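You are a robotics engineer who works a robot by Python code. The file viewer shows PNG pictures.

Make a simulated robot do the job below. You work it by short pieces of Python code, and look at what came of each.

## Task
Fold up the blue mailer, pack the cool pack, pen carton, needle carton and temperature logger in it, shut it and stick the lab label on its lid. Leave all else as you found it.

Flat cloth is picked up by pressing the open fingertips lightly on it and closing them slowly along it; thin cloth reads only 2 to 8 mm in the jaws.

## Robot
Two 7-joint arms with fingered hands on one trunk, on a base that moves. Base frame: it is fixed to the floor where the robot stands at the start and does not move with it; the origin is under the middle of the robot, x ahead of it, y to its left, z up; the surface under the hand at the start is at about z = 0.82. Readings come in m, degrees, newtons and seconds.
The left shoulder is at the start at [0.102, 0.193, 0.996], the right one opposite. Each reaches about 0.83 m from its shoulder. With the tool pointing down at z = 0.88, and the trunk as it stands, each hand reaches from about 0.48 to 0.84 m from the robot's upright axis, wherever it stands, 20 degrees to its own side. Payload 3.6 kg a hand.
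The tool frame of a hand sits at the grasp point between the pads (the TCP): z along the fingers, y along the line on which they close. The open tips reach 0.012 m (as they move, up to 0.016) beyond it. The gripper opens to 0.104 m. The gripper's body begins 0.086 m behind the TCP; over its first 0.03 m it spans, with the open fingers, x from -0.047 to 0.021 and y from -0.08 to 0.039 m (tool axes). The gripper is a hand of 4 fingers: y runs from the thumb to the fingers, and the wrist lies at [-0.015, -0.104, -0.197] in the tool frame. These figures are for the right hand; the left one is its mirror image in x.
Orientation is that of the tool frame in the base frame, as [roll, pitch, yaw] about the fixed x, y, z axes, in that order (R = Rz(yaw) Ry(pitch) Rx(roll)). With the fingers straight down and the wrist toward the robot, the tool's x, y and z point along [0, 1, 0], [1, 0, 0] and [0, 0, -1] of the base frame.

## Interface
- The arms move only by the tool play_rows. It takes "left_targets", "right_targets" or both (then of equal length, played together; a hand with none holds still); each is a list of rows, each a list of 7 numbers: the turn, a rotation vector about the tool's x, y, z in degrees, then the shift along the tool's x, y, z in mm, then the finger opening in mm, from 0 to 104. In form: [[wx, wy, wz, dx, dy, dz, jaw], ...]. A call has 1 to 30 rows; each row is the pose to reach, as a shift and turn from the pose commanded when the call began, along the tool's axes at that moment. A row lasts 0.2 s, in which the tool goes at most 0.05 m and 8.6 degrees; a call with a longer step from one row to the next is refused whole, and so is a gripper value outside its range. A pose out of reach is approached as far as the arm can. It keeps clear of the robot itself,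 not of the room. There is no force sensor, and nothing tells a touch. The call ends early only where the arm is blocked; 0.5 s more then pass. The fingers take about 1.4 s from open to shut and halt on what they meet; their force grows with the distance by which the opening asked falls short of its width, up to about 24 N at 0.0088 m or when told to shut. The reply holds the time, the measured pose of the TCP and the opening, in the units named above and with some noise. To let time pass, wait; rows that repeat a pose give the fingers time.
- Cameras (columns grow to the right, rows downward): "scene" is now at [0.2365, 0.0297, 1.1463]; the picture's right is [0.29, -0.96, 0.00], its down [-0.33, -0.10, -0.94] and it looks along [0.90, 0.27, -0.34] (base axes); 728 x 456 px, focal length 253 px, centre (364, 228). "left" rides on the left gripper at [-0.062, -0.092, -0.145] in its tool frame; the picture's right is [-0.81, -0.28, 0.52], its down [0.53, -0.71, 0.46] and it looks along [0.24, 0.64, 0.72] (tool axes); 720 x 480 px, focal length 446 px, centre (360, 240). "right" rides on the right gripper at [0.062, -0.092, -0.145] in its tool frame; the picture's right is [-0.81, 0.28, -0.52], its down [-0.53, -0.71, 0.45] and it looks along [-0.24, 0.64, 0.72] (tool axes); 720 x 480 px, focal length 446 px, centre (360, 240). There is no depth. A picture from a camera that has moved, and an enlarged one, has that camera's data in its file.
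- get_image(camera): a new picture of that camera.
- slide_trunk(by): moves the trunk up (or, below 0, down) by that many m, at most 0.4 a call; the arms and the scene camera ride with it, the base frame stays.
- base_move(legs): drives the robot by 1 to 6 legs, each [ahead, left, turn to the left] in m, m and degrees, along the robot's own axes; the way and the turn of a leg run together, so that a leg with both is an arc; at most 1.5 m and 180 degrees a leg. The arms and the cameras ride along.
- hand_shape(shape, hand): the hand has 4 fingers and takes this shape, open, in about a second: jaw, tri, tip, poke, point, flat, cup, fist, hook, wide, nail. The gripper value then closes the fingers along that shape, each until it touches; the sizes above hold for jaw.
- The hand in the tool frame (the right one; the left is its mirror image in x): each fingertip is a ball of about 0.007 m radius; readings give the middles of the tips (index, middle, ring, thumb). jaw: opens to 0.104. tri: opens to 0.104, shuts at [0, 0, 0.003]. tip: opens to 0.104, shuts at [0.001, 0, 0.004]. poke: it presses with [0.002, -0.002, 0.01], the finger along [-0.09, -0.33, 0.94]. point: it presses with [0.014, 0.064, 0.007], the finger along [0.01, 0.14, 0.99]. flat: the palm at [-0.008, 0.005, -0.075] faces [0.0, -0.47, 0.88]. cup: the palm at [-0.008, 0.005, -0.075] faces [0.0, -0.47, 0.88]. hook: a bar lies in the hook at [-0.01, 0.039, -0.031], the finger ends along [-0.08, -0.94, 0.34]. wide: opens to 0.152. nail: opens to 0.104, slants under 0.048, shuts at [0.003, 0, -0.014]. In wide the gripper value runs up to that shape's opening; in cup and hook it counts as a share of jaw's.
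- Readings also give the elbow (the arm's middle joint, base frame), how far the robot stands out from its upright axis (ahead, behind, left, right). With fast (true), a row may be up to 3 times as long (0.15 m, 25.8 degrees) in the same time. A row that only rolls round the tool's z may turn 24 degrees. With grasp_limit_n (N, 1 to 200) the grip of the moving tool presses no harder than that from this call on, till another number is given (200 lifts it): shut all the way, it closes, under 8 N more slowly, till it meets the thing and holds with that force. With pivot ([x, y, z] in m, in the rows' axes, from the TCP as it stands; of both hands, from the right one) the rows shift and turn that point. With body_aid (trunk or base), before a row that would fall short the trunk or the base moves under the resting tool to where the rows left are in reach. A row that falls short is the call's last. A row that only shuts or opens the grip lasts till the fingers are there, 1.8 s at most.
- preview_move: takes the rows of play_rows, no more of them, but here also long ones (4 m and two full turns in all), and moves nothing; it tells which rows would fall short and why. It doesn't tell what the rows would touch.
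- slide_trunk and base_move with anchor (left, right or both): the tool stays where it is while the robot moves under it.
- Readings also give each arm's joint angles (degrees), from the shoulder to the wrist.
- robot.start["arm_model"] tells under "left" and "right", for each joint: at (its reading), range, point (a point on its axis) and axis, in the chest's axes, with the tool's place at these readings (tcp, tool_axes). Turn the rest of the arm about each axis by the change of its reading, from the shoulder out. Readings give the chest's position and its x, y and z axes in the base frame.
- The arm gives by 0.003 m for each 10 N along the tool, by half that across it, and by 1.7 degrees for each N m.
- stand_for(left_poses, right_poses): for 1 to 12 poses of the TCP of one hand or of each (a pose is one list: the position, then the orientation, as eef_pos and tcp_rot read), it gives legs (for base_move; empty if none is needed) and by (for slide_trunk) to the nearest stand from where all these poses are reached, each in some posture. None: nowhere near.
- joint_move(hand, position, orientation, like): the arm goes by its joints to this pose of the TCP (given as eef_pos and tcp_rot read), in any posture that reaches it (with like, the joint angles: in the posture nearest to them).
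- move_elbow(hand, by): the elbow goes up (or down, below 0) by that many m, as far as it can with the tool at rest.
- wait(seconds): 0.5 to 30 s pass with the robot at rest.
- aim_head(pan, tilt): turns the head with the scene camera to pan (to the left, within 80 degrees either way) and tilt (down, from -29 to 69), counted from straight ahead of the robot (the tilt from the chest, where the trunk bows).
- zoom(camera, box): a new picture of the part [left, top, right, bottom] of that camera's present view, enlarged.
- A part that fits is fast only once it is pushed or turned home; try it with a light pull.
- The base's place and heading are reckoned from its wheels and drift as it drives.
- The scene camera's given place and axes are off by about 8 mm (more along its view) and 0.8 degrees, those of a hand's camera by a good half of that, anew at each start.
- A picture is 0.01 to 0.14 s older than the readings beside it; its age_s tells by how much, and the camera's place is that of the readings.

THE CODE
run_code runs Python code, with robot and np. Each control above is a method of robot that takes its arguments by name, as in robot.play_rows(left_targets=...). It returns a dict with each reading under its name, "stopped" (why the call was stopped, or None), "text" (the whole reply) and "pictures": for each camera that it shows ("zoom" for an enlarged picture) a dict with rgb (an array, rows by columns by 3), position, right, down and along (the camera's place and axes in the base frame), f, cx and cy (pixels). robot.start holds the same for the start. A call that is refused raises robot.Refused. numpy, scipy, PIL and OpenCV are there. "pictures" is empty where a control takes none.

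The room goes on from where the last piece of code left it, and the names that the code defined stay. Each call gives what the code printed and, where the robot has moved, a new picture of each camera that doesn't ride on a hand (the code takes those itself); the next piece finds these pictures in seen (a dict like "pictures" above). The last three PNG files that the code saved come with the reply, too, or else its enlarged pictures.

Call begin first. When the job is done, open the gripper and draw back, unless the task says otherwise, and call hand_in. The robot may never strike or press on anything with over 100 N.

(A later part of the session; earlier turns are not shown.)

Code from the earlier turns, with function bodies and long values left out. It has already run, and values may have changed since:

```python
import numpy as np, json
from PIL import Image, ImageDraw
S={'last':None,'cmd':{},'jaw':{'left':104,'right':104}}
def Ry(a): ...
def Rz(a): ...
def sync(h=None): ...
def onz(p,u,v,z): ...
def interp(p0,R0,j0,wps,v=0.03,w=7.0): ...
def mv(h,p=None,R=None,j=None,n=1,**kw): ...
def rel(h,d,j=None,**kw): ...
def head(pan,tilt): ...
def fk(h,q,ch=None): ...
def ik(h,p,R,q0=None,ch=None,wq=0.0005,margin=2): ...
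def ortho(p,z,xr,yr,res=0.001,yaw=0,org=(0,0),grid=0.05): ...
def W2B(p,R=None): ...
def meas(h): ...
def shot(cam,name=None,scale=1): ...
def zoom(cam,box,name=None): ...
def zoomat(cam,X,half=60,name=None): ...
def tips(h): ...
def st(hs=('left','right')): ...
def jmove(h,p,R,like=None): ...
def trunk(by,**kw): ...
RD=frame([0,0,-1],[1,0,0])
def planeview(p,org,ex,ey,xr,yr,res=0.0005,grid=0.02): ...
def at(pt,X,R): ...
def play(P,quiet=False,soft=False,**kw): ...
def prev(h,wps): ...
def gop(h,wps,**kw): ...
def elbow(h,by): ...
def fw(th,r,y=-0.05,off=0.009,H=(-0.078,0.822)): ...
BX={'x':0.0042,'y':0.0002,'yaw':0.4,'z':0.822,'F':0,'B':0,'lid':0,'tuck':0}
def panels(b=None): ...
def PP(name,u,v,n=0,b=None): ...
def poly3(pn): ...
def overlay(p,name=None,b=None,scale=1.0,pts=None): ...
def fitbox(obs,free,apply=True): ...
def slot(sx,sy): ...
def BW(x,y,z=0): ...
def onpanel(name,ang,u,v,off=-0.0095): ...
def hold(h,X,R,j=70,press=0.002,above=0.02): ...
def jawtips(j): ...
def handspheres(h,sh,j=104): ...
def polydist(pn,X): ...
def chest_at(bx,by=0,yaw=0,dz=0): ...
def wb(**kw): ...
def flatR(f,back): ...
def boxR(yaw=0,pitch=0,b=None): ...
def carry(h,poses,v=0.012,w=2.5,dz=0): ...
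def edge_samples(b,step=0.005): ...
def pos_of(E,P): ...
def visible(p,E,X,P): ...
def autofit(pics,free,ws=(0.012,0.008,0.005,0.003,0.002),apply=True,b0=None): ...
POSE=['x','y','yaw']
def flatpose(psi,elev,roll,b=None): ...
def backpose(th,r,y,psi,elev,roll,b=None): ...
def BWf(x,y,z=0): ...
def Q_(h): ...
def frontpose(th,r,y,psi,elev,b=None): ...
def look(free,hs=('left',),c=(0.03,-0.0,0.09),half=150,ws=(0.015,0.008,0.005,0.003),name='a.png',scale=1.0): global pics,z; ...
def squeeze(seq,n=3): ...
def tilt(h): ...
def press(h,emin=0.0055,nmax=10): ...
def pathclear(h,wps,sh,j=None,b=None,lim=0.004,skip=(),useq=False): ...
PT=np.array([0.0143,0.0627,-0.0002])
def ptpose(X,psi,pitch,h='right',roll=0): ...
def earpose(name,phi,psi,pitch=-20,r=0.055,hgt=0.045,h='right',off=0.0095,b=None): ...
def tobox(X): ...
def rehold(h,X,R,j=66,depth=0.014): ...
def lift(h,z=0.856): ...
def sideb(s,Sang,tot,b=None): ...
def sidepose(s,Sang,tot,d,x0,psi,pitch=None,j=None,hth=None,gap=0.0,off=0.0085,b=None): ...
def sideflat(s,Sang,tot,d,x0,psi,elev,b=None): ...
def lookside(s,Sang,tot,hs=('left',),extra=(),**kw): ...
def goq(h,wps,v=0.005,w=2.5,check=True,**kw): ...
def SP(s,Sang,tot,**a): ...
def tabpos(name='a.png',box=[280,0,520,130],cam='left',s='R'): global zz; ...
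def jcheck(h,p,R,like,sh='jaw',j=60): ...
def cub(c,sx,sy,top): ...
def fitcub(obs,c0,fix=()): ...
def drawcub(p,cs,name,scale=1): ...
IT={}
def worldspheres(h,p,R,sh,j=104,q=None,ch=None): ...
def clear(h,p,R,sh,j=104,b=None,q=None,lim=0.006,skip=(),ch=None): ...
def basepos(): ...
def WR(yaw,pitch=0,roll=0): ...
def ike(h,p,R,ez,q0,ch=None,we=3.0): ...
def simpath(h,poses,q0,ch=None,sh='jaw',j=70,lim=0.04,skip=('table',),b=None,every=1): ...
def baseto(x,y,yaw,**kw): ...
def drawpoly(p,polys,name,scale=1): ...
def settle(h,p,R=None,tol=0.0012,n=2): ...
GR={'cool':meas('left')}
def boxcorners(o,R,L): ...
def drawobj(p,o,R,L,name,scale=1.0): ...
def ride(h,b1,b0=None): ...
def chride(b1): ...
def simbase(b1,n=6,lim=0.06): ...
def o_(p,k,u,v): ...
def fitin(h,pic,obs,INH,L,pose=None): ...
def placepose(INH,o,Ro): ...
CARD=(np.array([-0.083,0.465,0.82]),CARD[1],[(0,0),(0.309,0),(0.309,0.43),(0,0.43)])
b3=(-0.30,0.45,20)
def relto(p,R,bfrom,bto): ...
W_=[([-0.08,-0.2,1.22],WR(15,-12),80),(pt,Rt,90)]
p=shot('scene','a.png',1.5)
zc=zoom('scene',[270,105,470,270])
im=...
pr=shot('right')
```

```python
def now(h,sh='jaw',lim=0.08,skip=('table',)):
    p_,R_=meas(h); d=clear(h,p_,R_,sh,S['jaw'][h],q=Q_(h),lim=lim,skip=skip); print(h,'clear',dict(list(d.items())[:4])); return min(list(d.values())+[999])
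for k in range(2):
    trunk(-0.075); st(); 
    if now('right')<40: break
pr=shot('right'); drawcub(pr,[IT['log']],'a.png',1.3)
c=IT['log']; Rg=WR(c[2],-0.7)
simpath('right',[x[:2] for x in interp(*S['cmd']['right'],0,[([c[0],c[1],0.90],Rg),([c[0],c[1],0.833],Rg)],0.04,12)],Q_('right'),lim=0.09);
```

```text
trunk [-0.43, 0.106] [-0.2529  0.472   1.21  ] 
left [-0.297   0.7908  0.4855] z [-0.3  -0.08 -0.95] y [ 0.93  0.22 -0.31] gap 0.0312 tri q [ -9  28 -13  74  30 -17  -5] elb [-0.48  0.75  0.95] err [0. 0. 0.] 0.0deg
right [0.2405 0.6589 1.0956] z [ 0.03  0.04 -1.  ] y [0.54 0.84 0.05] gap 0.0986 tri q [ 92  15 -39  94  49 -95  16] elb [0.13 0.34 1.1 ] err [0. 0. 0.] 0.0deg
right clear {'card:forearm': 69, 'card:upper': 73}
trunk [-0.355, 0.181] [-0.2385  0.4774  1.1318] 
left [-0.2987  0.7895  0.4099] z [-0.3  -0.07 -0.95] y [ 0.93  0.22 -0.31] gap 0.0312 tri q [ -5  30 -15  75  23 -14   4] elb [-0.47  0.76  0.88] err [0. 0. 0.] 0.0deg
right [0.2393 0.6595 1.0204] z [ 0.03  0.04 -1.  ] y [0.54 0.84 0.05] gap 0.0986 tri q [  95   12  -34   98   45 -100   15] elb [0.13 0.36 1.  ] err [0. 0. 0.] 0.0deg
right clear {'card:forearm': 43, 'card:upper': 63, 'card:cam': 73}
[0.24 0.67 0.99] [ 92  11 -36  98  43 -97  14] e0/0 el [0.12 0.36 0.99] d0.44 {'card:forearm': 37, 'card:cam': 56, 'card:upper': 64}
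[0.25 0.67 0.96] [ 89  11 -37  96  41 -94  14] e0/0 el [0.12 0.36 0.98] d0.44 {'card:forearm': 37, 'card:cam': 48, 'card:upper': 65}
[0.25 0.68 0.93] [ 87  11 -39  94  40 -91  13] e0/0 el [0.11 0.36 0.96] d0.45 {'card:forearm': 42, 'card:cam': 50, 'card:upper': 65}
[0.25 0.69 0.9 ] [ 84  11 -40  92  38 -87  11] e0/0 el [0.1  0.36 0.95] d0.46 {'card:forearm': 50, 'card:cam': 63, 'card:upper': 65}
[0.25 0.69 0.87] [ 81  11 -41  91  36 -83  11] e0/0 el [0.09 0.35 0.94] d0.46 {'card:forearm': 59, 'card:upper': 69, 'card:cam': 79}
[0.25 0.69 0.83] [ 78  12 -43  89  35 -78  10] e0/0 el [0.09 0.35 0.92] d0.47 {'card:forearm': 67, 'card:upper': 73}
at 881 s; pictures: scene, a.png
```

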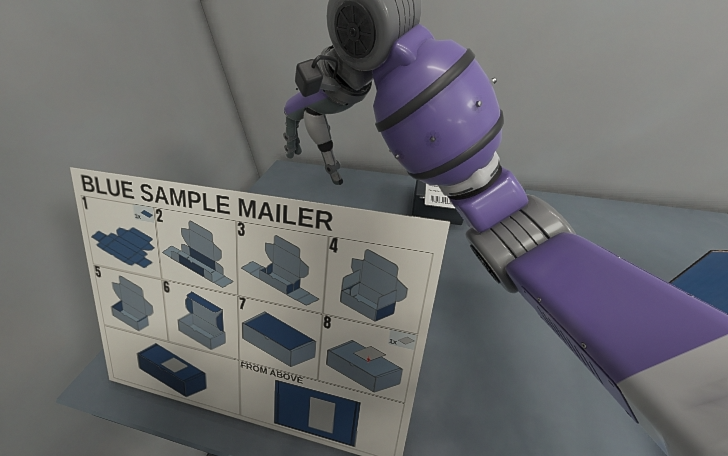

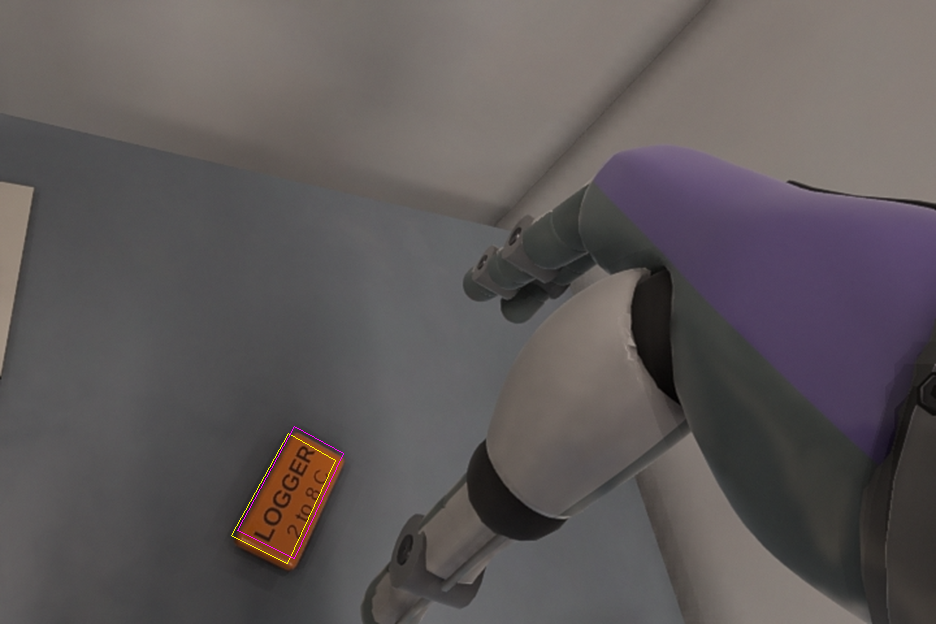

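```python
pr0=pr
elbow('right',0.08); sync(); now('right')
gop('right',[([0.265,0.67,0.96],WR(57,0),100)],v=0.015); st('right'); now('right')
gop('right',[([0.255,0.675,0.90],WR(57,0),100)],v=0.015); st('right'); now('right')
pr1=shot('right'); drawcub(pr1,[IT['log']],'a.png',1.3)
ims=[ortho(p,0.833,(0.19,0.31),(0.63,0.75),res=0.0002,grid=0.02) for p in (pr0,pr1)]
o=Image.new('RGB',(ims[0].width*2,ims[0].height)); [o.paste(im,(i*ims[0].width,0)) for i,im in enumerate(ims)]; o.save('b.png')
```

```text
elbow [0.16 0.3  1.08] 
right clear {'card:forearm': 69, 'card:cam': 73, 'DL:upper': 74, 'DL:forearm': 75}
right [0.2673 0.67   0.9582] z [ 0.    0.01 -1.  ] y [0.54 0.84 0.01] gap 0.0986 tri q [107  24 -63  90  61 -76  24] elb [0.15 0.31 1.06] err [ 2.3 -0.  -1.8] 0.3deg
right clear {'card:forearm': 68, 'card:cam': 72, 'DL:upper': 77, 'DL:forearm': 79}
right [0.2562 0.6725 0.8991] z [ 0.    0.01 -1.  ] y [0.54 0.84 0.01] gap 0.0986 tri q [100  24 -66  92  55 -71  25] elb [0.14 0.31 1.03] err [ 1.2 -2.5 -0.9] 0.3deg
right clear {'card:forearm': 58, 'card:cam': 68, 'DL:forearm': 69, 'DL:upper': 69}
at 885 s; pictures: scene, a.png, b.png
```

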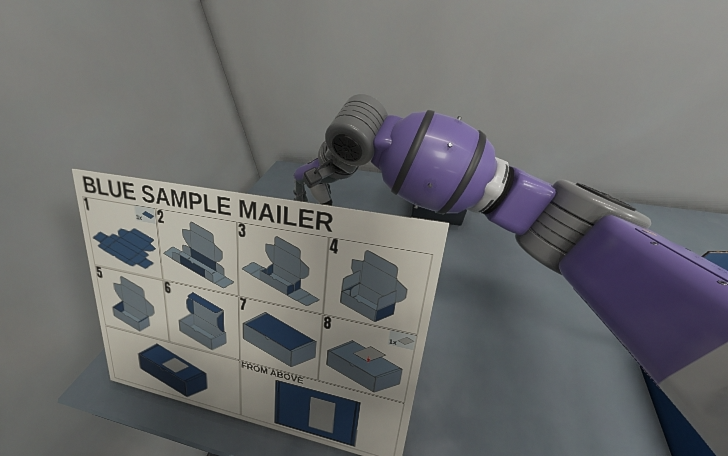

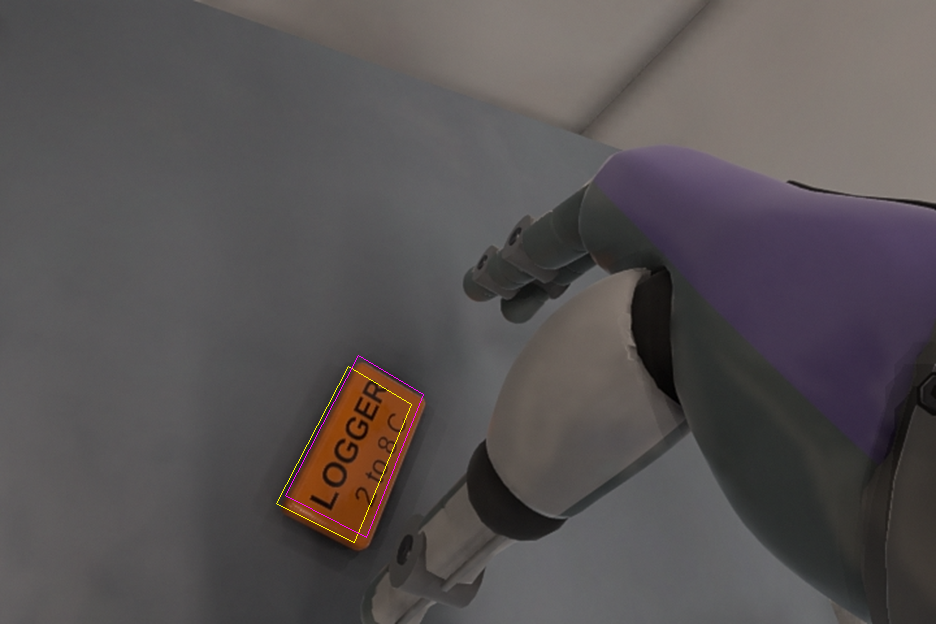

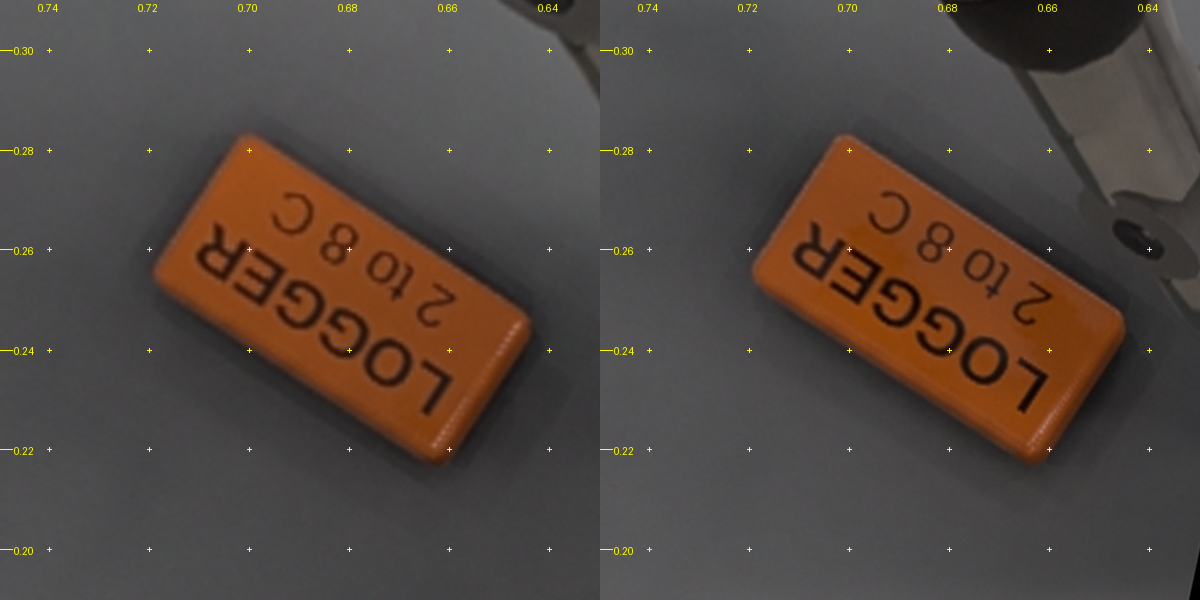

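```python
IT['log']=c=np.array([0.2512,0.683,56.5,0.067,0.035,0.012]); Rg=WR(c[2],-0.7); pg=np.array([c[0],c[1],0.8322])
gop('right',[(pg+[0,0,0.014],Rg,86)],v=0.01); settle('right',pg+[0,0,0.014]); now('right')
rel('right',[0,0,-0.014],v=0.004); st('right'); print(tips('right'))
pr=shot('right','a.png',1.3)
```

```text
right clear {'card:forearm': 66, 'DL:forearm': 71, 'DL:upper': 73}
right [0.2519 0.6827 0.8315] z [ 0.01  0.01 -1.  ] y [0.55 0.83 0.02] gap 0.0862 tri q [ 94  23 -70  90  49 -64  27] elb [0.13 0.31 1.  ] err [ 1.5 -1.1 -1.3] 0.3deg
[[0.2723 0.7298 0.8279]
 [0.287  0.7196 0.8281]
 [0.268  0.6623 0.887 ]
 [0.2242 0.6402 0.8276]]
at 889 s; pictures: scene, a.png
```

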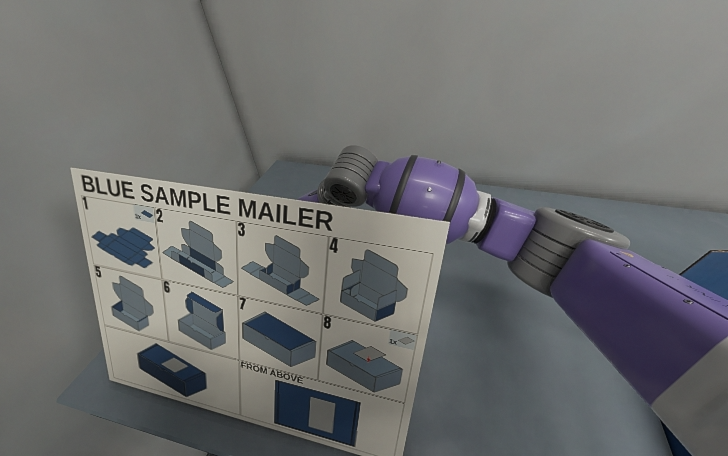

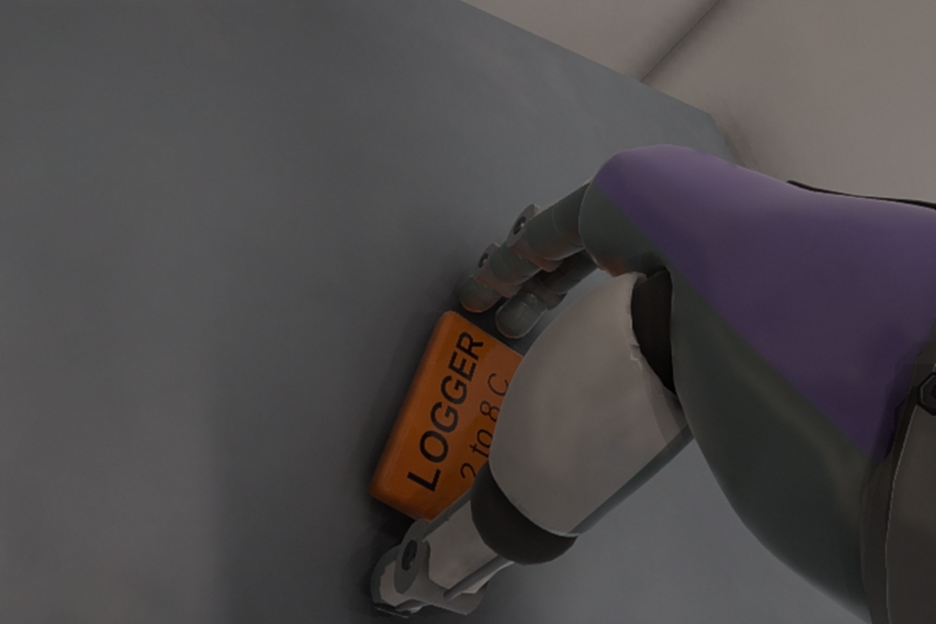

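```python
mv('right',j=0,grasp_limit_n=8); st('right'); print(tips('right'))
GR['log']=meas('right')
rel('right',[0.005,0,0.04],v=0.008); st('right'); now('right')
pg_,Rg_=GR['log']; o=np.array([c[0],c[1],0.821+c[5]/2]); INH=(Rg_.T@(o-pg_),Rg_.T@Rz(c[2])); L=c[3:]
pr=shot('right'); p_,R_=meas('right'); drawobj(pr,p_+R_@INH[0],R_@INH[1],L,'a.png',1.3); print(INH[0])
```

```text
right [0.2519 0.6828 0.8319] z [ 0.01  0.02 -1.  ] y [0.55 0.83 0.02] gap 0.0672 tri q [ 95  23 -70  90  49 -64  27] elb [0.13 0.3  1.  ] err [ 1.5 -1.1 -0.9] 0.3deg
[[0.2658 0.7208 0.8288]
 [0.2821 0.7118 0.8281]
 [0.2681 0.6624 0.8873]
 [0.2279 0.6477 0.8283]]
right [0.2574 0.6831 0.8727] z [ 0.01  0.02 -1.  ] y [0.55 0.83 0.02] gap 0.0657 tri q [ 98  23 -67  90  52 -68  26] elb [0.14 0.31 1.02] err [ 2.  -0.8 -0.1] 0.3deg
right clear {'card:forearm': 61, 'DL:forearm': 74, 'DL:upper': 75}
[ 0.0007 -0.0003  0.0049]
at 892 s; pictures: scene, a.png
```

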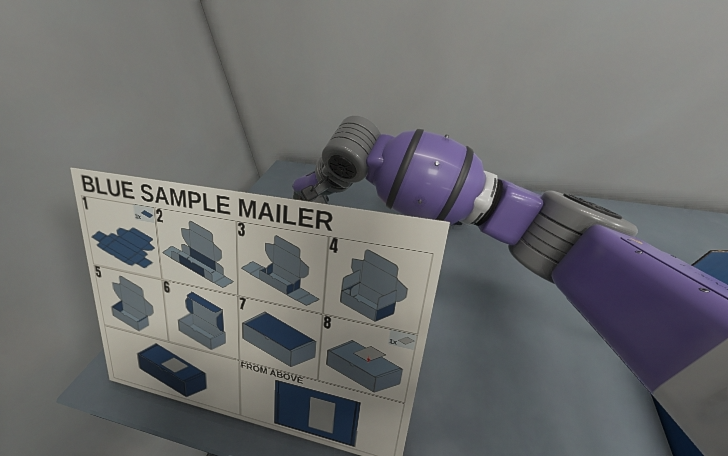

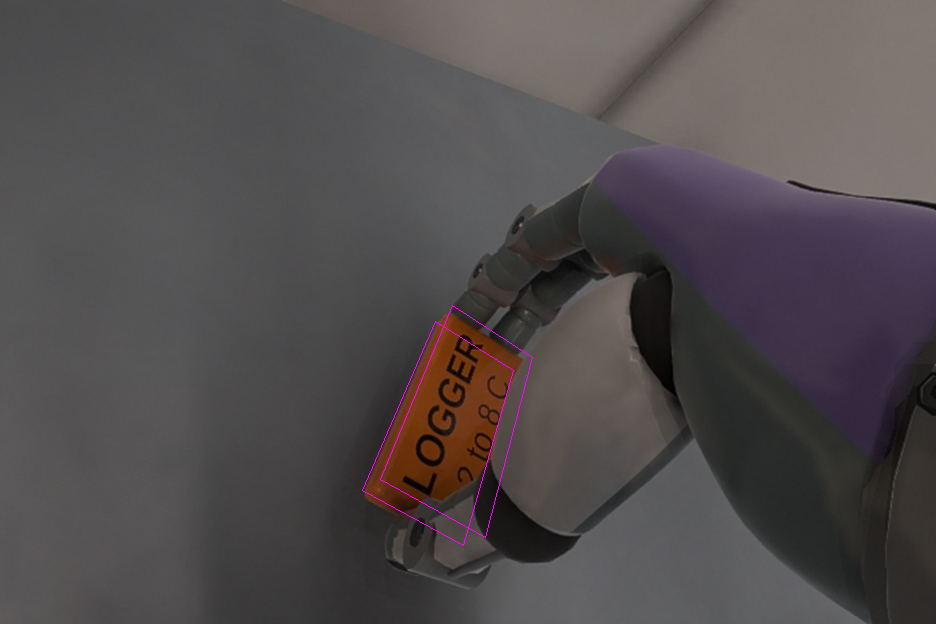

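```python
gop('right',[([0.275,0.675,0.93],None,0),([0.275,0.67,1.02],None,0)],v=0.015); now('right')
for k in range(2):
    trunk(0.075); now('right')
gop('right',[([0.25,0.66,1.19],None,0)],v=0.015); st(); now('right',lim=0.12)
simbase((-0.60,0.44,20),n=6,lim=0.1); pr=shot('right','a.png')
```

```text
right clear {}
trunk [-0.43, 0.106] [-0.2532  0.4708  1.208 ] 
right clear {'card:upper': 75, 'card:forearm': 80}
trunk [-0.505, 0.031] [-0.2857  0.4589  1.2876] 
right clear {}
left [-0.2989  0.7892  0.5603] z [-0.29 -0.07 -0.95] y [ 0.93  0.22 -0.3 ] gap 0.0312 tri q [-12  32 -22  70  23 -16   9] elb [-0.48  0.76  1.03] err [0.5 0.3 0.4] 0.1deg
right [0.2493 0.6599 1.1944] z [ 0.01  0.01 -1.  ] y [0.55 0.83 0.02] gap 0.0645 tri q [ 87  11 -39  80  50 -93  10] elb [0.1  0.35 1.22] err [-0.7 -0.1  4.4] 0.1deg
right clear {'card:forearm': 113}
[-0.29  0.46 20.7 ] [([-0.3, 0.79, 0.56], {'table:index': 12, 'table:middle': 12}), ([0.25, 0.66, 1.19], {})]
[-0.35  0.45 20.56] [([-0.36, 0.79, 0.56], {}), ([0.19, 0.66, 1.19], {})]
[-0.42  0.45 20.42] [([-0.42, 0.78, 0.56], {}), ([0.13, 0.65, 1.19], {'card:thumbtip': 99})]
[-0.48  0.45 20.28] [([-0.48, 0.78, 0.56], {}), ([0.07, 0.65, 1.19], {'card:indextip': 94, 'card:thumbtip': 95})]
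[-0.54  0.44 20.14] [([-0.54, 0.78, 0.56], {}), ([0.01, 0.64, 1.19], {'card:middletip': 96, 'card:ringtip': 98})]
[-0.6   0.44 20.  ] [([-0.6, 0.77, 0.56], {}), ([-0.05, 0.64, 1.19], {})]
at 900 s; pictures: scene, a.png
```

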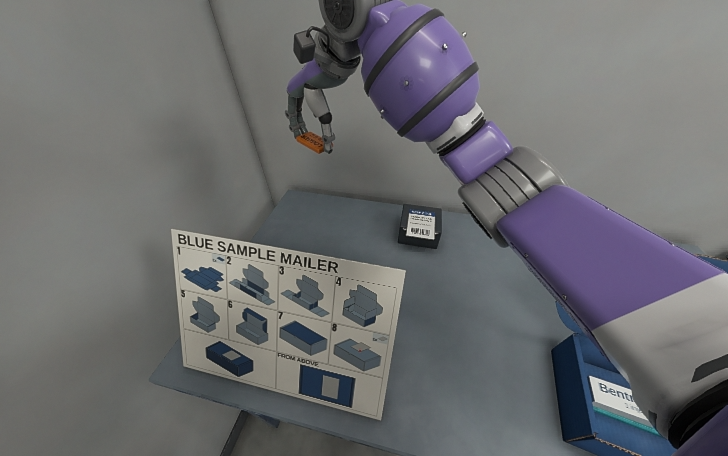

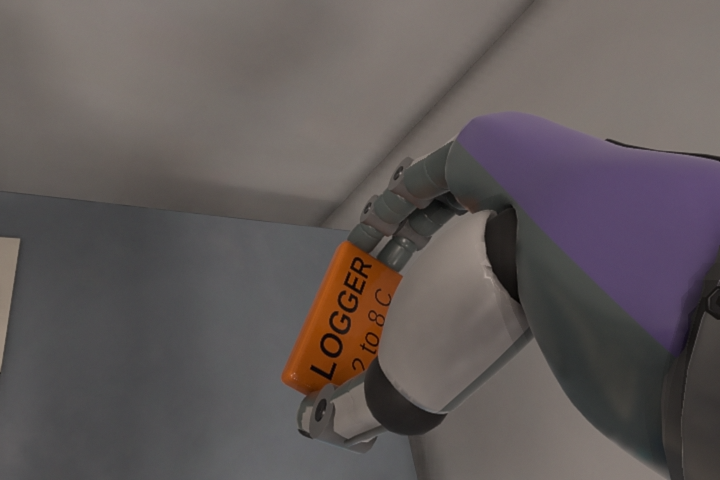

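```python
baseto(-0.64,0.44,20.5); baseto(-0.65,0.42,-5); baseto(-0.63,0.03,-5); st()
head(5,48); gop('right',[([-0.07,-0.12,1.17],WR(20,-0.7),0)],v=0.025,w=5)
look(POSE,hs=(),name='a.png'); now('right')
```

```text
base at [-0.6481  0.4362] 20.4  None
base at [-0.6497  0.4216] -4.6  None
base at [-0.6313  0.0319] -5.5  None
left [-0.4895  0.3356  0.5587] z [-0.3   0.06 -0.95] y [ 0.93 -0.2  -0.3 ] gap 0.0312 tri q [-12  32 -22  70  23 -16   9] elb [-0.67  0.39  1.03] err [0. 0. 0.] 0.0deg
right [-0.0521 -0.0183  1.1935] z [ 0.01  0.01 -1.  ] y [0.86 0.51 0.02] gap 0.0644 tri q [ 87  11 -39  79  50 -93  10] elb [-0.32 -0.23  1.22] err [0. 0. 0.] 0.0deg
head [4.9, 47.9] 
fit {'x': 0.0002, 'y': 0.0044, 'yaw': -10.3} sd [0.1 0.1 0. ] n 720 med 0.24
right clear {}
at 912 s; pictures: scene, a.png
```

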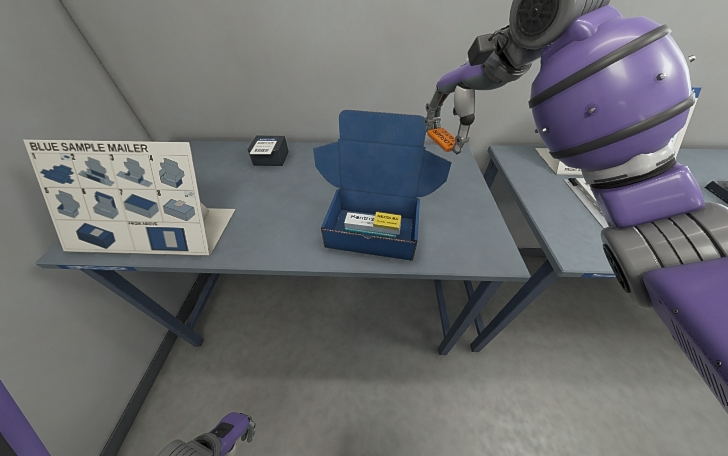

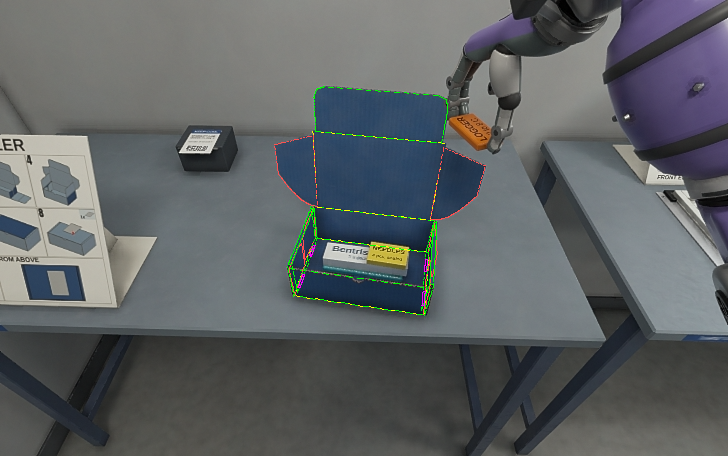

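```python
trunk(-0.17); baseto(-0.59,0.04,-5.5); st(); head(2,42); look(POSE,hs=(),name=None)
Rp=boxR(0,-2); pp=BW(0.012,0.042,0.0495)
print(clear('right',pp,Rp,'jaw',76,lim=0.02,skip=('table','base')))
gop('right',[(BW(-0.015,0.02,0.125),Rp,0)],v=0.02,w=4); st('right')
pr=shot('right'); p_,R_=meas('right'); drawobj(pr,p_+R_@INH[0],R_@INH[1],L,'b.png',1.3)
autofit([pr,zoomat('scene',BW(0.03,0,0.09),150)],POSE,ws=(0.008,0.005,0.003))
ortho(pr,0.859,(-0.09,0.09),(-0.13,0.13),res=0.0003,yaw=BX['yaw'],org=(BX['x'],BX['y']),grid=0.02).save('a.png')
```

```text
trunk [-0.336, 0.201] [-0.5673  0.0278  1.1145] 
base at [-0.5912  0.04  ] -5.5  None
left [-0.4481  0.343   0.3899] z [-0.3   0.06 -0.95] y [ 0.93 -0.2  -0.3 ] gap 0.0312 tri q [ -3  31 -17  74  20 -13   9] elb [-0.61  0.39  0.87] err [0. 0. 0.] 0.0deg
right [-0.0277 -0.1132  0.9985] z [ 0.01  0.01 -1.  ] y [0.94 0.34 0.01] gap 0.0632 tri q [  92   23  -27  105   47 -106   18] elb [-0.27 -0.29  0.98] err [0. 0. 0.] 0.0deg
head [2.0, 41.9] 
fit {'x': -0.0005, 'y': 0.0039, 'yaw': -10.4} sd [0.1 0.1 0. ] n 644 med 0.11
{'lid:middle': 13, 'B:middle': 14, 'lid:ring': 15, 'B:ring': 16, 'B:index': 17, 'lid:index': 17, 'B:ringtip': 18, 'B:middletip': 18, 'B:indextip': 19}
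right [-0.0135  0.0262  0.948 ] z [ 0.04 -0.   -1.  ] y [ 0.98 -0.18  0.04] gap 0.0643 tri q [ 102    8  -58   96   29 -108   65] elb [-0.24 -0.21  1.01] err [-1.9 -0.1  1. ] 0.2deg
fit {'x': -0.0007, 'y': 0.0038, 'yaw': -10.6} sd [0.1 0.1 0. ] n 656 med 0.20
at 919 s; pictures: scene, b.png, a.png
```

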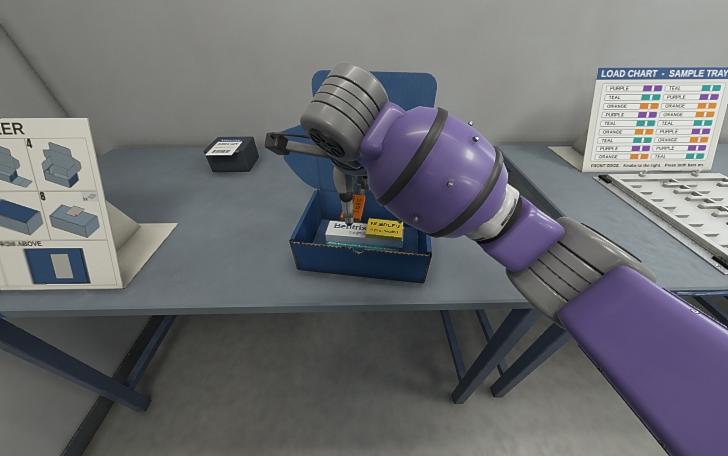

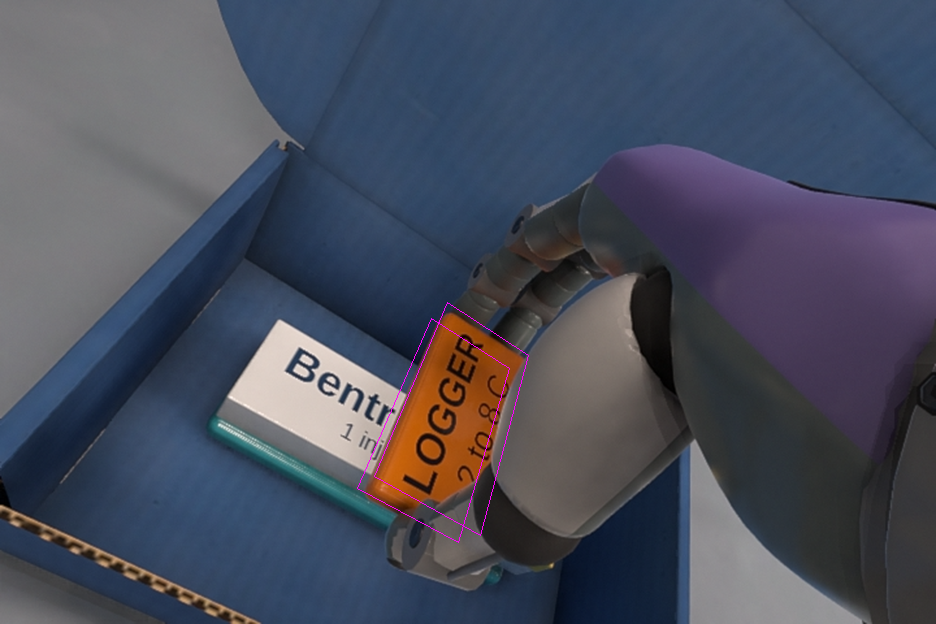

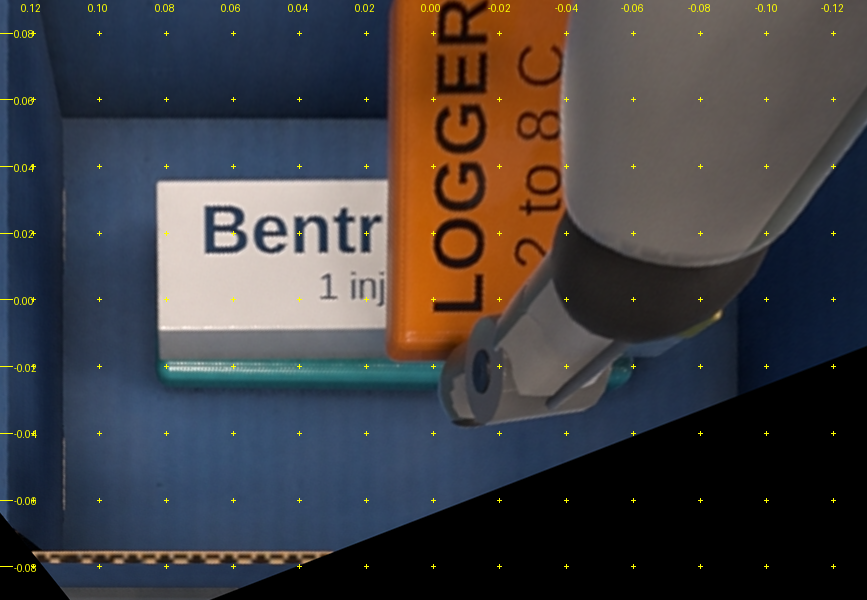

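```python
Rp=boxR(0,-1.2); pp=BW(0.015,0.038,0.0485)
gop('right',[(pp+[-0.002,0,0.03],Rp,0),(pp+[0,0,0.012],Rp,0)],v=0.012); settle('right',pp+[0,0,0.012])
rel('right',[0,0,-0.0125],v=0.004); st('right')
mv('right',j=76); st('right')
gop('right',[(S['cmd']['right'][0]+[-0.001,0,0.02],None,76),(BW(-0.02,0.0,0.135),boxR(0,-5),76)],v=0.012)
pr=shot('right')
ortho(pr,0.871,(-0.09,0.09),(-0.13,0.13),res=0.0003,yaw=BX['yaw'],org=(BX['x'],BX['y']),grid=0.02).save('b.png')
gop('right',[([-0.08,-0.15,0.99],boxR(0,-5),80),([-0.10,-0.27,1.0],WR(5,-10),80)],v=0.03); st('right')
z=zoomat('scene',BW(0,0,0.05),70,'a.png'); PACKED=[z,pr]
```

```text
right [0.0225 0.0376 0.8705] z [ 0.02 -0.01 -1.  ] y [ 0.98 -0.18  0.02] gap 0.0643 tri q [102   8 -69  84  30 -93  69] elb [-0.24 -0.2   1.  ] err [-1.3 -0.5  1. ] 0.2deg
right [0.0224 0.0374 0.8701] z [ 0.02 -0.01 -1.  ] y [ 0.98 -0.18  0.02] gap 0.0754 tri q [102   8 -69  84  30 -93  69] elb [-0.24 -0.2   1.  ] err [-1.4 -0.7  0.6] 0.2deg
right [-0.1037 -0.2713  1.0017] z [ 0.18  0.02 -0.98] y [0.98 0.09 0.18] gap 0.0779 tri q [ 98  76 -47 125  68 -70  37] elb [-0.46 -0.46  1.08] err [-3.7 -1.3  1.7] 0.5deg
at 929 s; pictures: scene, b.png, a.png
```

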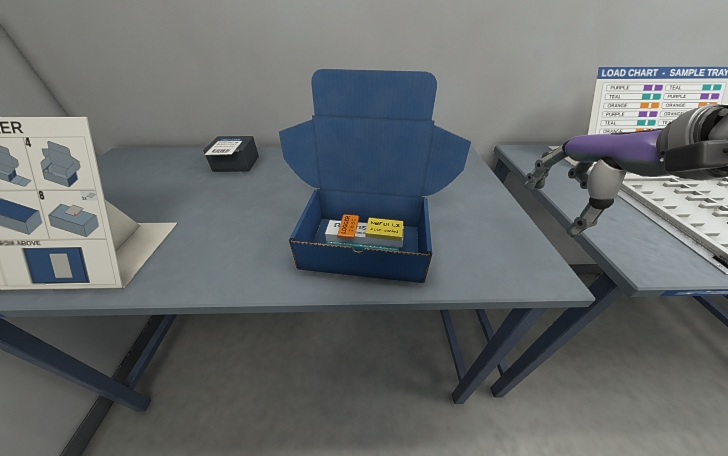

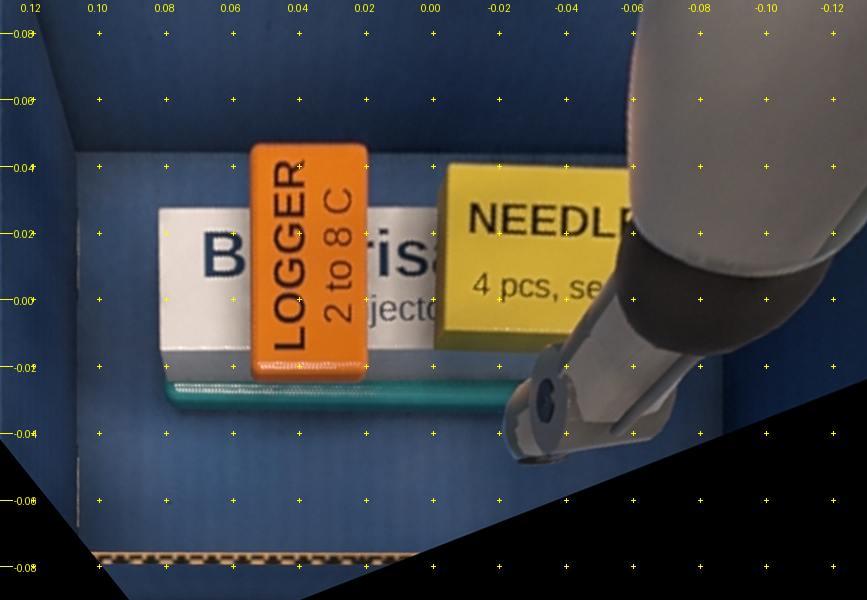

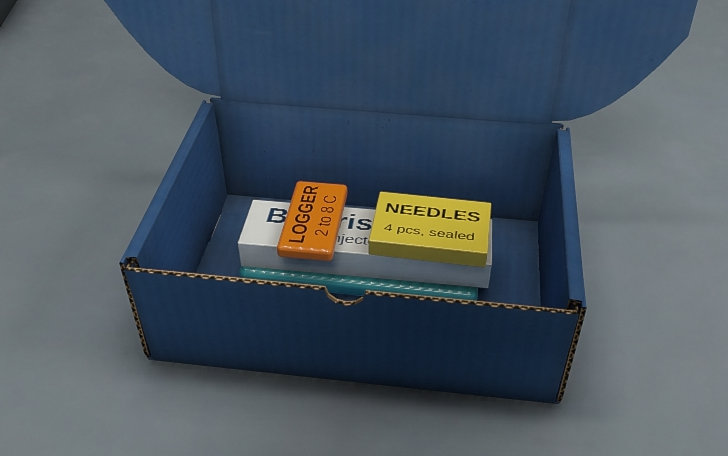

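```python
baseto(-0.78,-0.03,0); st()
pL=np.array([-0.27,0.24,0.98]); RL=WR(-20,-10)
q=jcheck('left',pL,RL,[75,45,-30,115,60,-80,10],j=30)
```

```text
base at [-0.778  -0.0287] 0.1999999999999993  None
left [-0.6642  0.2836  0.3913] z [-0.3   0.03 -0.95] y [ 0.95 -0.12 -0.3 ] gap 0.0312 tri q [ -3  31 -17  74  20 -13   9] elb [-0.83  0.32  0.87] err [0. 0. 0.] 0.0deg
right [-0.2631 -0.2964  1.0016] z [ 0.17  0.03 -0.98] y [0.97 0.18 0.18] gap 0.0779 tri q [ 98  76 -48 125  68 -71  38] elb [-0.6  -0.52  1.08] err [0. 0. 0.] 0.0deg
goal [ 65.  62.  -8. 123.  68. -81.  18.] 0.0
    [-0.66  0.28  0.39] [-0.83  0.32  0.87] {}
    [-0.51  0.29  0.44] [-0.78  0.34  0.86] {}
    [-0.38  0.29  0.53] [-0.72  0.36  0.86] {}
    [-0.29  0.28  0.65] [-0.67  0.38  0.88] {}
    [-0.24  0.27  0.77] [-0.63  0.4   0.91] {}
    [-0.24  0.25  0.89] [-0.61  0.42  0.95] {}
    [-0.27  0.24  0.98] [-0.59  0.44  0.99] {}
at 931 s; pictures: scene
```

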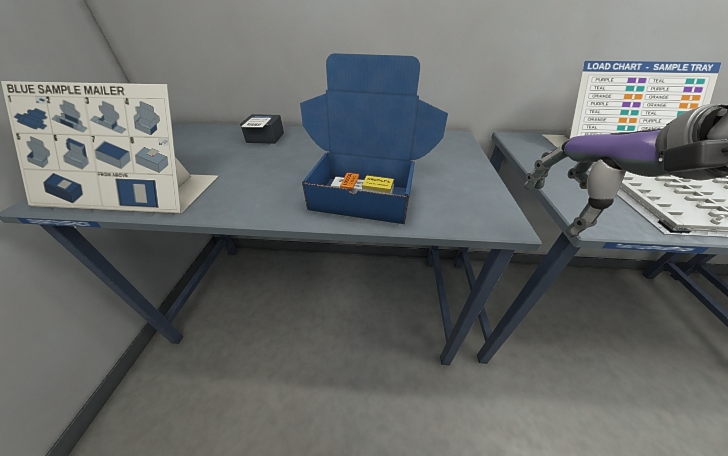

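```python
baseto(-0.86,-0.06,0)
jmove('left',np.array([-0.35,0.21,0.98]),RL,[65,62,-8,123,68,-81,18]); st('left')
baseto(-0.59,-0.08,0); st()
head(0,42); look(POSE+['lid','F','B'],hs=('left','right'),name='a.png',scale=1.3)
```

```text
base at [-0.855  -0.0588] -0.20000000000000107  None
jmove  None
left [-0.3506  0.2098  0.9796] z [ 0.16 -0.06 -0.98] y [ 0.92 -0.34  0.17] gap 0.0313 tri q [ 65  62  -8 123  68 -81  18] elb [-0.67  0.41  0.99] err [0. 0. 0.] 0.0deg
base at [-0.5985 -0.0795] -0.3000000000000007  None
left [-0.0906  0.1873  0.9785] z [ 0.16 -0.06 -0.99] y [ 0.93 -0.34  0.17] gap 0.0313 tri q [ 65  62  -8 123  68 -81  18] elb [-0.41  0.38  1.  ] err [0. 0. 0.] 0.0deg
right [-0.0852 -0.3508  1.0012] z [ 0.17  0.03 -0.98] y [0.97 0.18 0.18] gap 0.0779 tri q [ 98  76 -47 125  68 -71  38] elb [-0.42 -0.57  1.08] err [0. 0. 0.] 0.0deg
head [0.0, 41.9] 
fit {'x': 0.0007, 'y': 0.0001, 'yaw': -10.8, 'lid': -2.1, 'F': 85.5, 'B': 87.1} sd [0.1 0.1 0.  0.1 0.1 0.1] n 1154 med 0.31
at 938 s; pictures: scene, a.png
```

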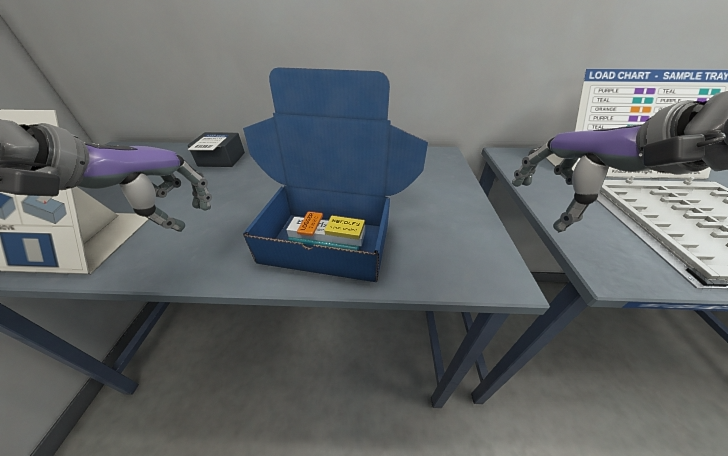

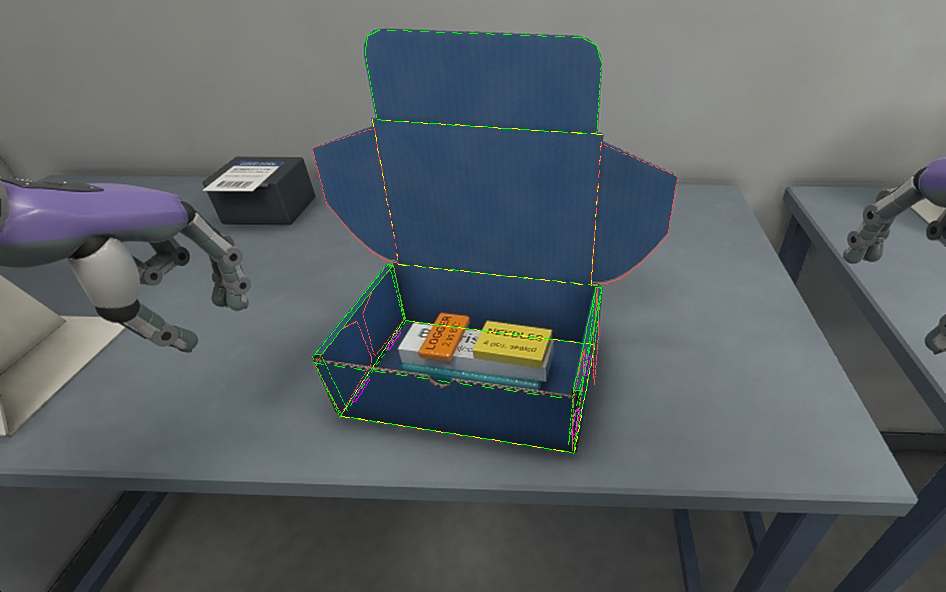

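```python
src='''
def rereg(x,y,yaw):
    """shift W so that the box (now BX) gets pose x,y,yaw"""
    o,a=S['T']; pb=W2B([BX['x'],BX['y'],0])[0]; a2=a+BX['yaw']-yaw
    S['T']=(pb-Rz(a2)@[x,y,0],a2); BX.update(x=x,y=y,yaw=yaw); sync(); print('T',S['T'],basepos())
def dustpose(s,phi,u=0.048,v=0.058,psi=90,pitch=-40,gap=0.0,b=None):
    bb=dict(b or BX); bb['D'+s]=phi; g=1 if s=='L' else -1
    X=PP('D'+s,u,-g*v,-(0.0085+gap),bb); h='left' if s=='L' else 'right'
    R=Rz(bb['yaw']-g*psi)@Ry(pitch)@RD
    return at(PT*([1,1,1] if h=='right' else [-1,1,1]),X,R),R
'''
open('lib11.py','a').write(src); exec(src)
rereg(-0.002,0.018,-9.2); CARD=(np.array([-0.083,0.473,0.82]),CARD[1],CARD[2]); BX.update(F=86.3,B=86.5,lid=-1.3,DL=0.5,DR=1)
print(PT)
for yy in (0.018,-0.12):
  bb=wb(x=0.02,y=yy,yaw=0); ch=chest_at(-0.57,yy,0,dz=-0.028)
  for s,h in (('L','left'),):
    q=np.array([85,45,-50,80,80,-75,-40])
    for phi,psi in ((0,100),(20,100),(45,95),(70,85),(90,75),(115,60),(136,50)):
        p_,R_=dustpose(s,phi,psi=psi,b=bb); q,ep,er=ik(h,p_,R_,q,ch); pts=fk(h,q,ch)[2]; b2_=dict(bb); b2_['D'+s]=phi
        print(phi,p_.round(3),q.round().astype(int),round(ep),'el',pts[3].round(2),'d%.2f'%np.linalg.norm(pts[5]-pts[1]),dict(list(clear(h,p_,R_,'point',b=b2_,q=q,ch=ch,lim=0.02).items())[:5]))
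```

```text
T (array([0.4296, 0.1662, 0.    ]), np.float64(12.839744292015599)) [-0.5983 -0.0779  1.2603]
[ 0.0143  0.0627 -0.0002]
0 [0.142 0.225 0.921] [ 110   22  -40   11  116  -96 -103] 55 el [-0.2   0.31  1.07] d0.60 {'DL:index': -1, 'DL:indextip': -1, 'DL:thumbtip': 9, 'DL:thumb': 17, 'card:forearm': 30}
20 [0.125 0.225 0.923] [ 110   23  -44   11  119  -99 -103] 48 el [-0.2   0.31  1.07] d0.60 {'DL:indextip': -1, 'DL:index': 3, 'DL:thumbtip': 18, 'card:forearm': 27}
45 [0.102 0.218 0.925] [ 110   23  -43   11  120 -100 -101] 30 el [-0.2   0.32  1.06] d0.60 {'DL:indextip': -1, 'DL:index': 6, 'card:forearm': 25}
70 [0.079 0.205 0.926] [108  23 -40  11 120 -98 -97] 3 el [-0.2   0.32  1.06] d0.60 {'DL:indextip': -1, 'DL:index': 8, 'card:forearm': 25, 'card:wrist': 33}
90 [0.065 0.19  0.926] [110  20 -49   4 130 -97 -98] 21 el [-0.19  0.3   1.06] d0.60 {'DL:indextip': -1, 'DL:index': 9, 'card:forearm': 32, 'card:wrist': 36}
115 [0.053 0.168 0.926] [110  20 -77   4 160 -91 -95] 52 el [-0.19  0.29  1.05] d0.60 {'DL:indextip': -1, 'DL:index': 10}
136 [0.052 0.149 0.925] [109  18 -78   4 162 -85 -93] 71 el [-0.19  0.28  1.04] d0.60 {'DL:indextip': -1, 'DL:index': 10}
0 [0.142 0.087 0.921] [ 110   22  -40   11  116  -96 -103] 55 el [-0.2   0.17  1.07] d0.60 {'DL:index': -1, 'DL:indextip': -1, 'DL:thumbtip': 9, 'DL:thumb': 17}
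20 [0.125 0.087 0.923] [ 110   23  -43   11  119  -99 -103] 48 el [-0.2   0.18  1.07] d0.60 {'DL:indextip': -1, 'DL:index': 3, 'DL:thumbtip': 18}
45 [0.102 0.08  0.925] [ 110   23  -43   11  120 -100 -101] 30 el [-0.2   0.18  1.06] d0.60 {'DL:indextip': -1, 'DL:index': 6}
70 [0.079 0.067 0.926] [108  23 -40  11 120 -98 -97] 3 el [-0.2   0.18  1.06] d0.60 {'DL:indextip': -1, 'DL:index': 8}
90 [0.065 0.052 0.926] [110  20 -49   4 130 -97 -98] 21 el [-0.19  0.16  1.06] d0.60 {'DL:indextip': -1, 'DL:index': 9}
115 [0.053 0.03  0.926] [110  20 -78   4 161 -91 -95] 52 el [-0.19  0.15  1.05] d0.60 {'DL:indextip': -1, 'DL:index': 10}
136 [0.052 0.011 0.925] [109  18 -78   4 162 -85 -93] 71 el [-0.19  0.14  1.04] d0.60 {'DL:indextip': -1, 'DL:index': 10}
at 938 s; pictures: none, as the robot has not moved
```

```python
baseto(-0.55,-0.10,2); head(0,42); look(POSE,hs=('left',),name=None)
Rg=boxR(90,-8); pg=BW(0.003,-0.12,0.070)
W_=[(BW(-0.03,-0.20,0.15),boxR(55,-10),40),(pg+[0,0,0.05],Rg,32),(pg,Rg,32)]
print(prev('right',W_)); print(pathclear('right',W_,'jaw',lim=0.02,useq=True))
gop('right',W_[:2],v=0.025,w=6); settle('right',pg+[0,0,0.05]); st('right')
gop('right',[(S['cmd']['right'][0]-[0,0,0.05],Rg,32)],v=0.01); st('right'); print(tobox(tips('right')))
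z=zoomat('scene',BW(0,-0.05,0.09),90,'a.png')
```

```text
base at [-0.5508 -0.0998] 1.9602557079844019  None
head [0.0, 41.9] 
fit {'x': -0.0023, 'y': 0.0181, 'yaw': -9.2} sd [0.1 0.1 0. ] n 1053 med 0.37
[15 rows] every row is in reach
{'TR:thumbtip': (7, 26), 'SR:thumbtip': (6, 26), 'IR:thumbtip': (14, 26), 'TR:thumb': (8, 27), 'SR:thumb': (8, 27), 'IR:middletip': (14, 27), 'IR:indextip': (14, 27), 'TR:middletip': (15, 26), 'TR:indextip': (15, 26), 'eBR:thumbtip': (2, 28), 'IR:ringtip': (14, 28), 'IR:thumb': (15, 27), 'TR:ringtip': (16, 27), 'eBR:thumb': (5, 28), 'eFR:thumbtip': (15, 28), 'IR:index': (16, 28), 'TR:index': (17, 28), 'eFR:indextip': (16, 28), 'IR:middle': (17, 28), 'TR:middle': (18, 28), 'eFR:thumb': (16, 28), 'IR:ring': (18, 28), 'TR:ring': (18, 28)}
right [-0.0194 -0.0995  0.9419] z [ 0.03  0.14 -0.99] y [0.16 0.98 0.14] gap 0.0329 tri q [101  35 -56  97  92 -71 -24] elb [-0.2  -0.44  1.02] err [-0.4  2.7  0.2] 0.3deg
right [-0.0185 -0.1016  0.8919] z [ 0.03  0.14 -0.99] y [0.16 0.98 0.14] gap 0.0329 tri q [ 96  36 -59  97  90 -66 -28] elb [-0.21 -0.45  1.  ] err [0.5 0.6 0.2] 0.3deg
[[-0.006  -0.0975  0.0692]
 [ 0.0124 -0.0977  0.0689]
 [ 0.0281 -0.1355  0.1242]
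 [ 0.0025 -0.1443  0.0637]]
at 946 s; pictures: scene, a.png
```

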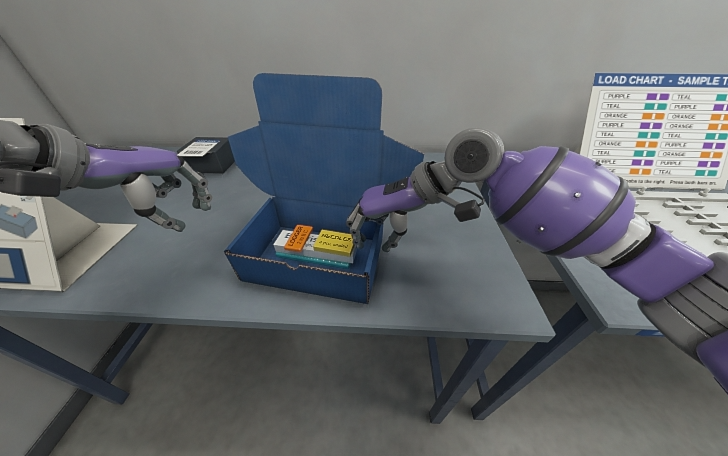

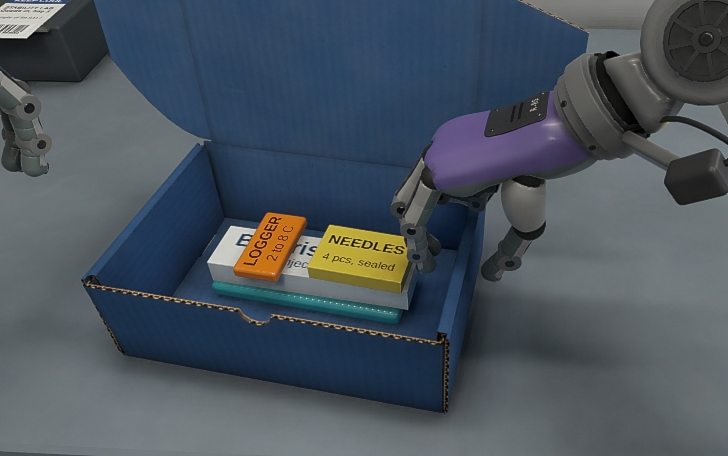

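```python
mv('right',j=0,grasp_limit_n=6); st('right')
carry('right',[(0.008,-0.03,-6),(0.022,-0.115,0)],v=0.008,w=1.5); st('right')
mv('right',j=30); rel('right',[0,0,0.06],v=0.015)
gop('right',[([-0.04,-0.33,0.98],WR(60,-15),30)],v=0.025,w=6)
look(POSE,hs=('left',),name='a.png',ws=(0.025,0.015,0.008,0.005,0.003),scale=1.3)
```

```text
right [-0.0187 -0.1017  0.8917] z [ 0.03  0.14 -0.99] y [0.16 0.98 0.14] gap 0.0055 tri q [ 96  36 -59  97  90 -66 -28] elb [-0.21 -0.45  1.  ] err [0.3 0.5 0. ] 0.3deg
right [ 0.0241 -0.2342  0.891 ] z [-0.    0.14 -0.99] y [0.   0.99 0.14] gap 0.0048 tri q [ 97  42 -53  76 106 -81 -60] elb [-0.23 -0.47  1.01] err [-0.6  2.2 -0.7] 0.2deg
fit {'x': 0.0107, 'y': -0.1127, 'yaw': 4.0} sd [0.1 0.1 0. ] n 925 med 0.34
at 957 s; pictures: scene, a.png
```

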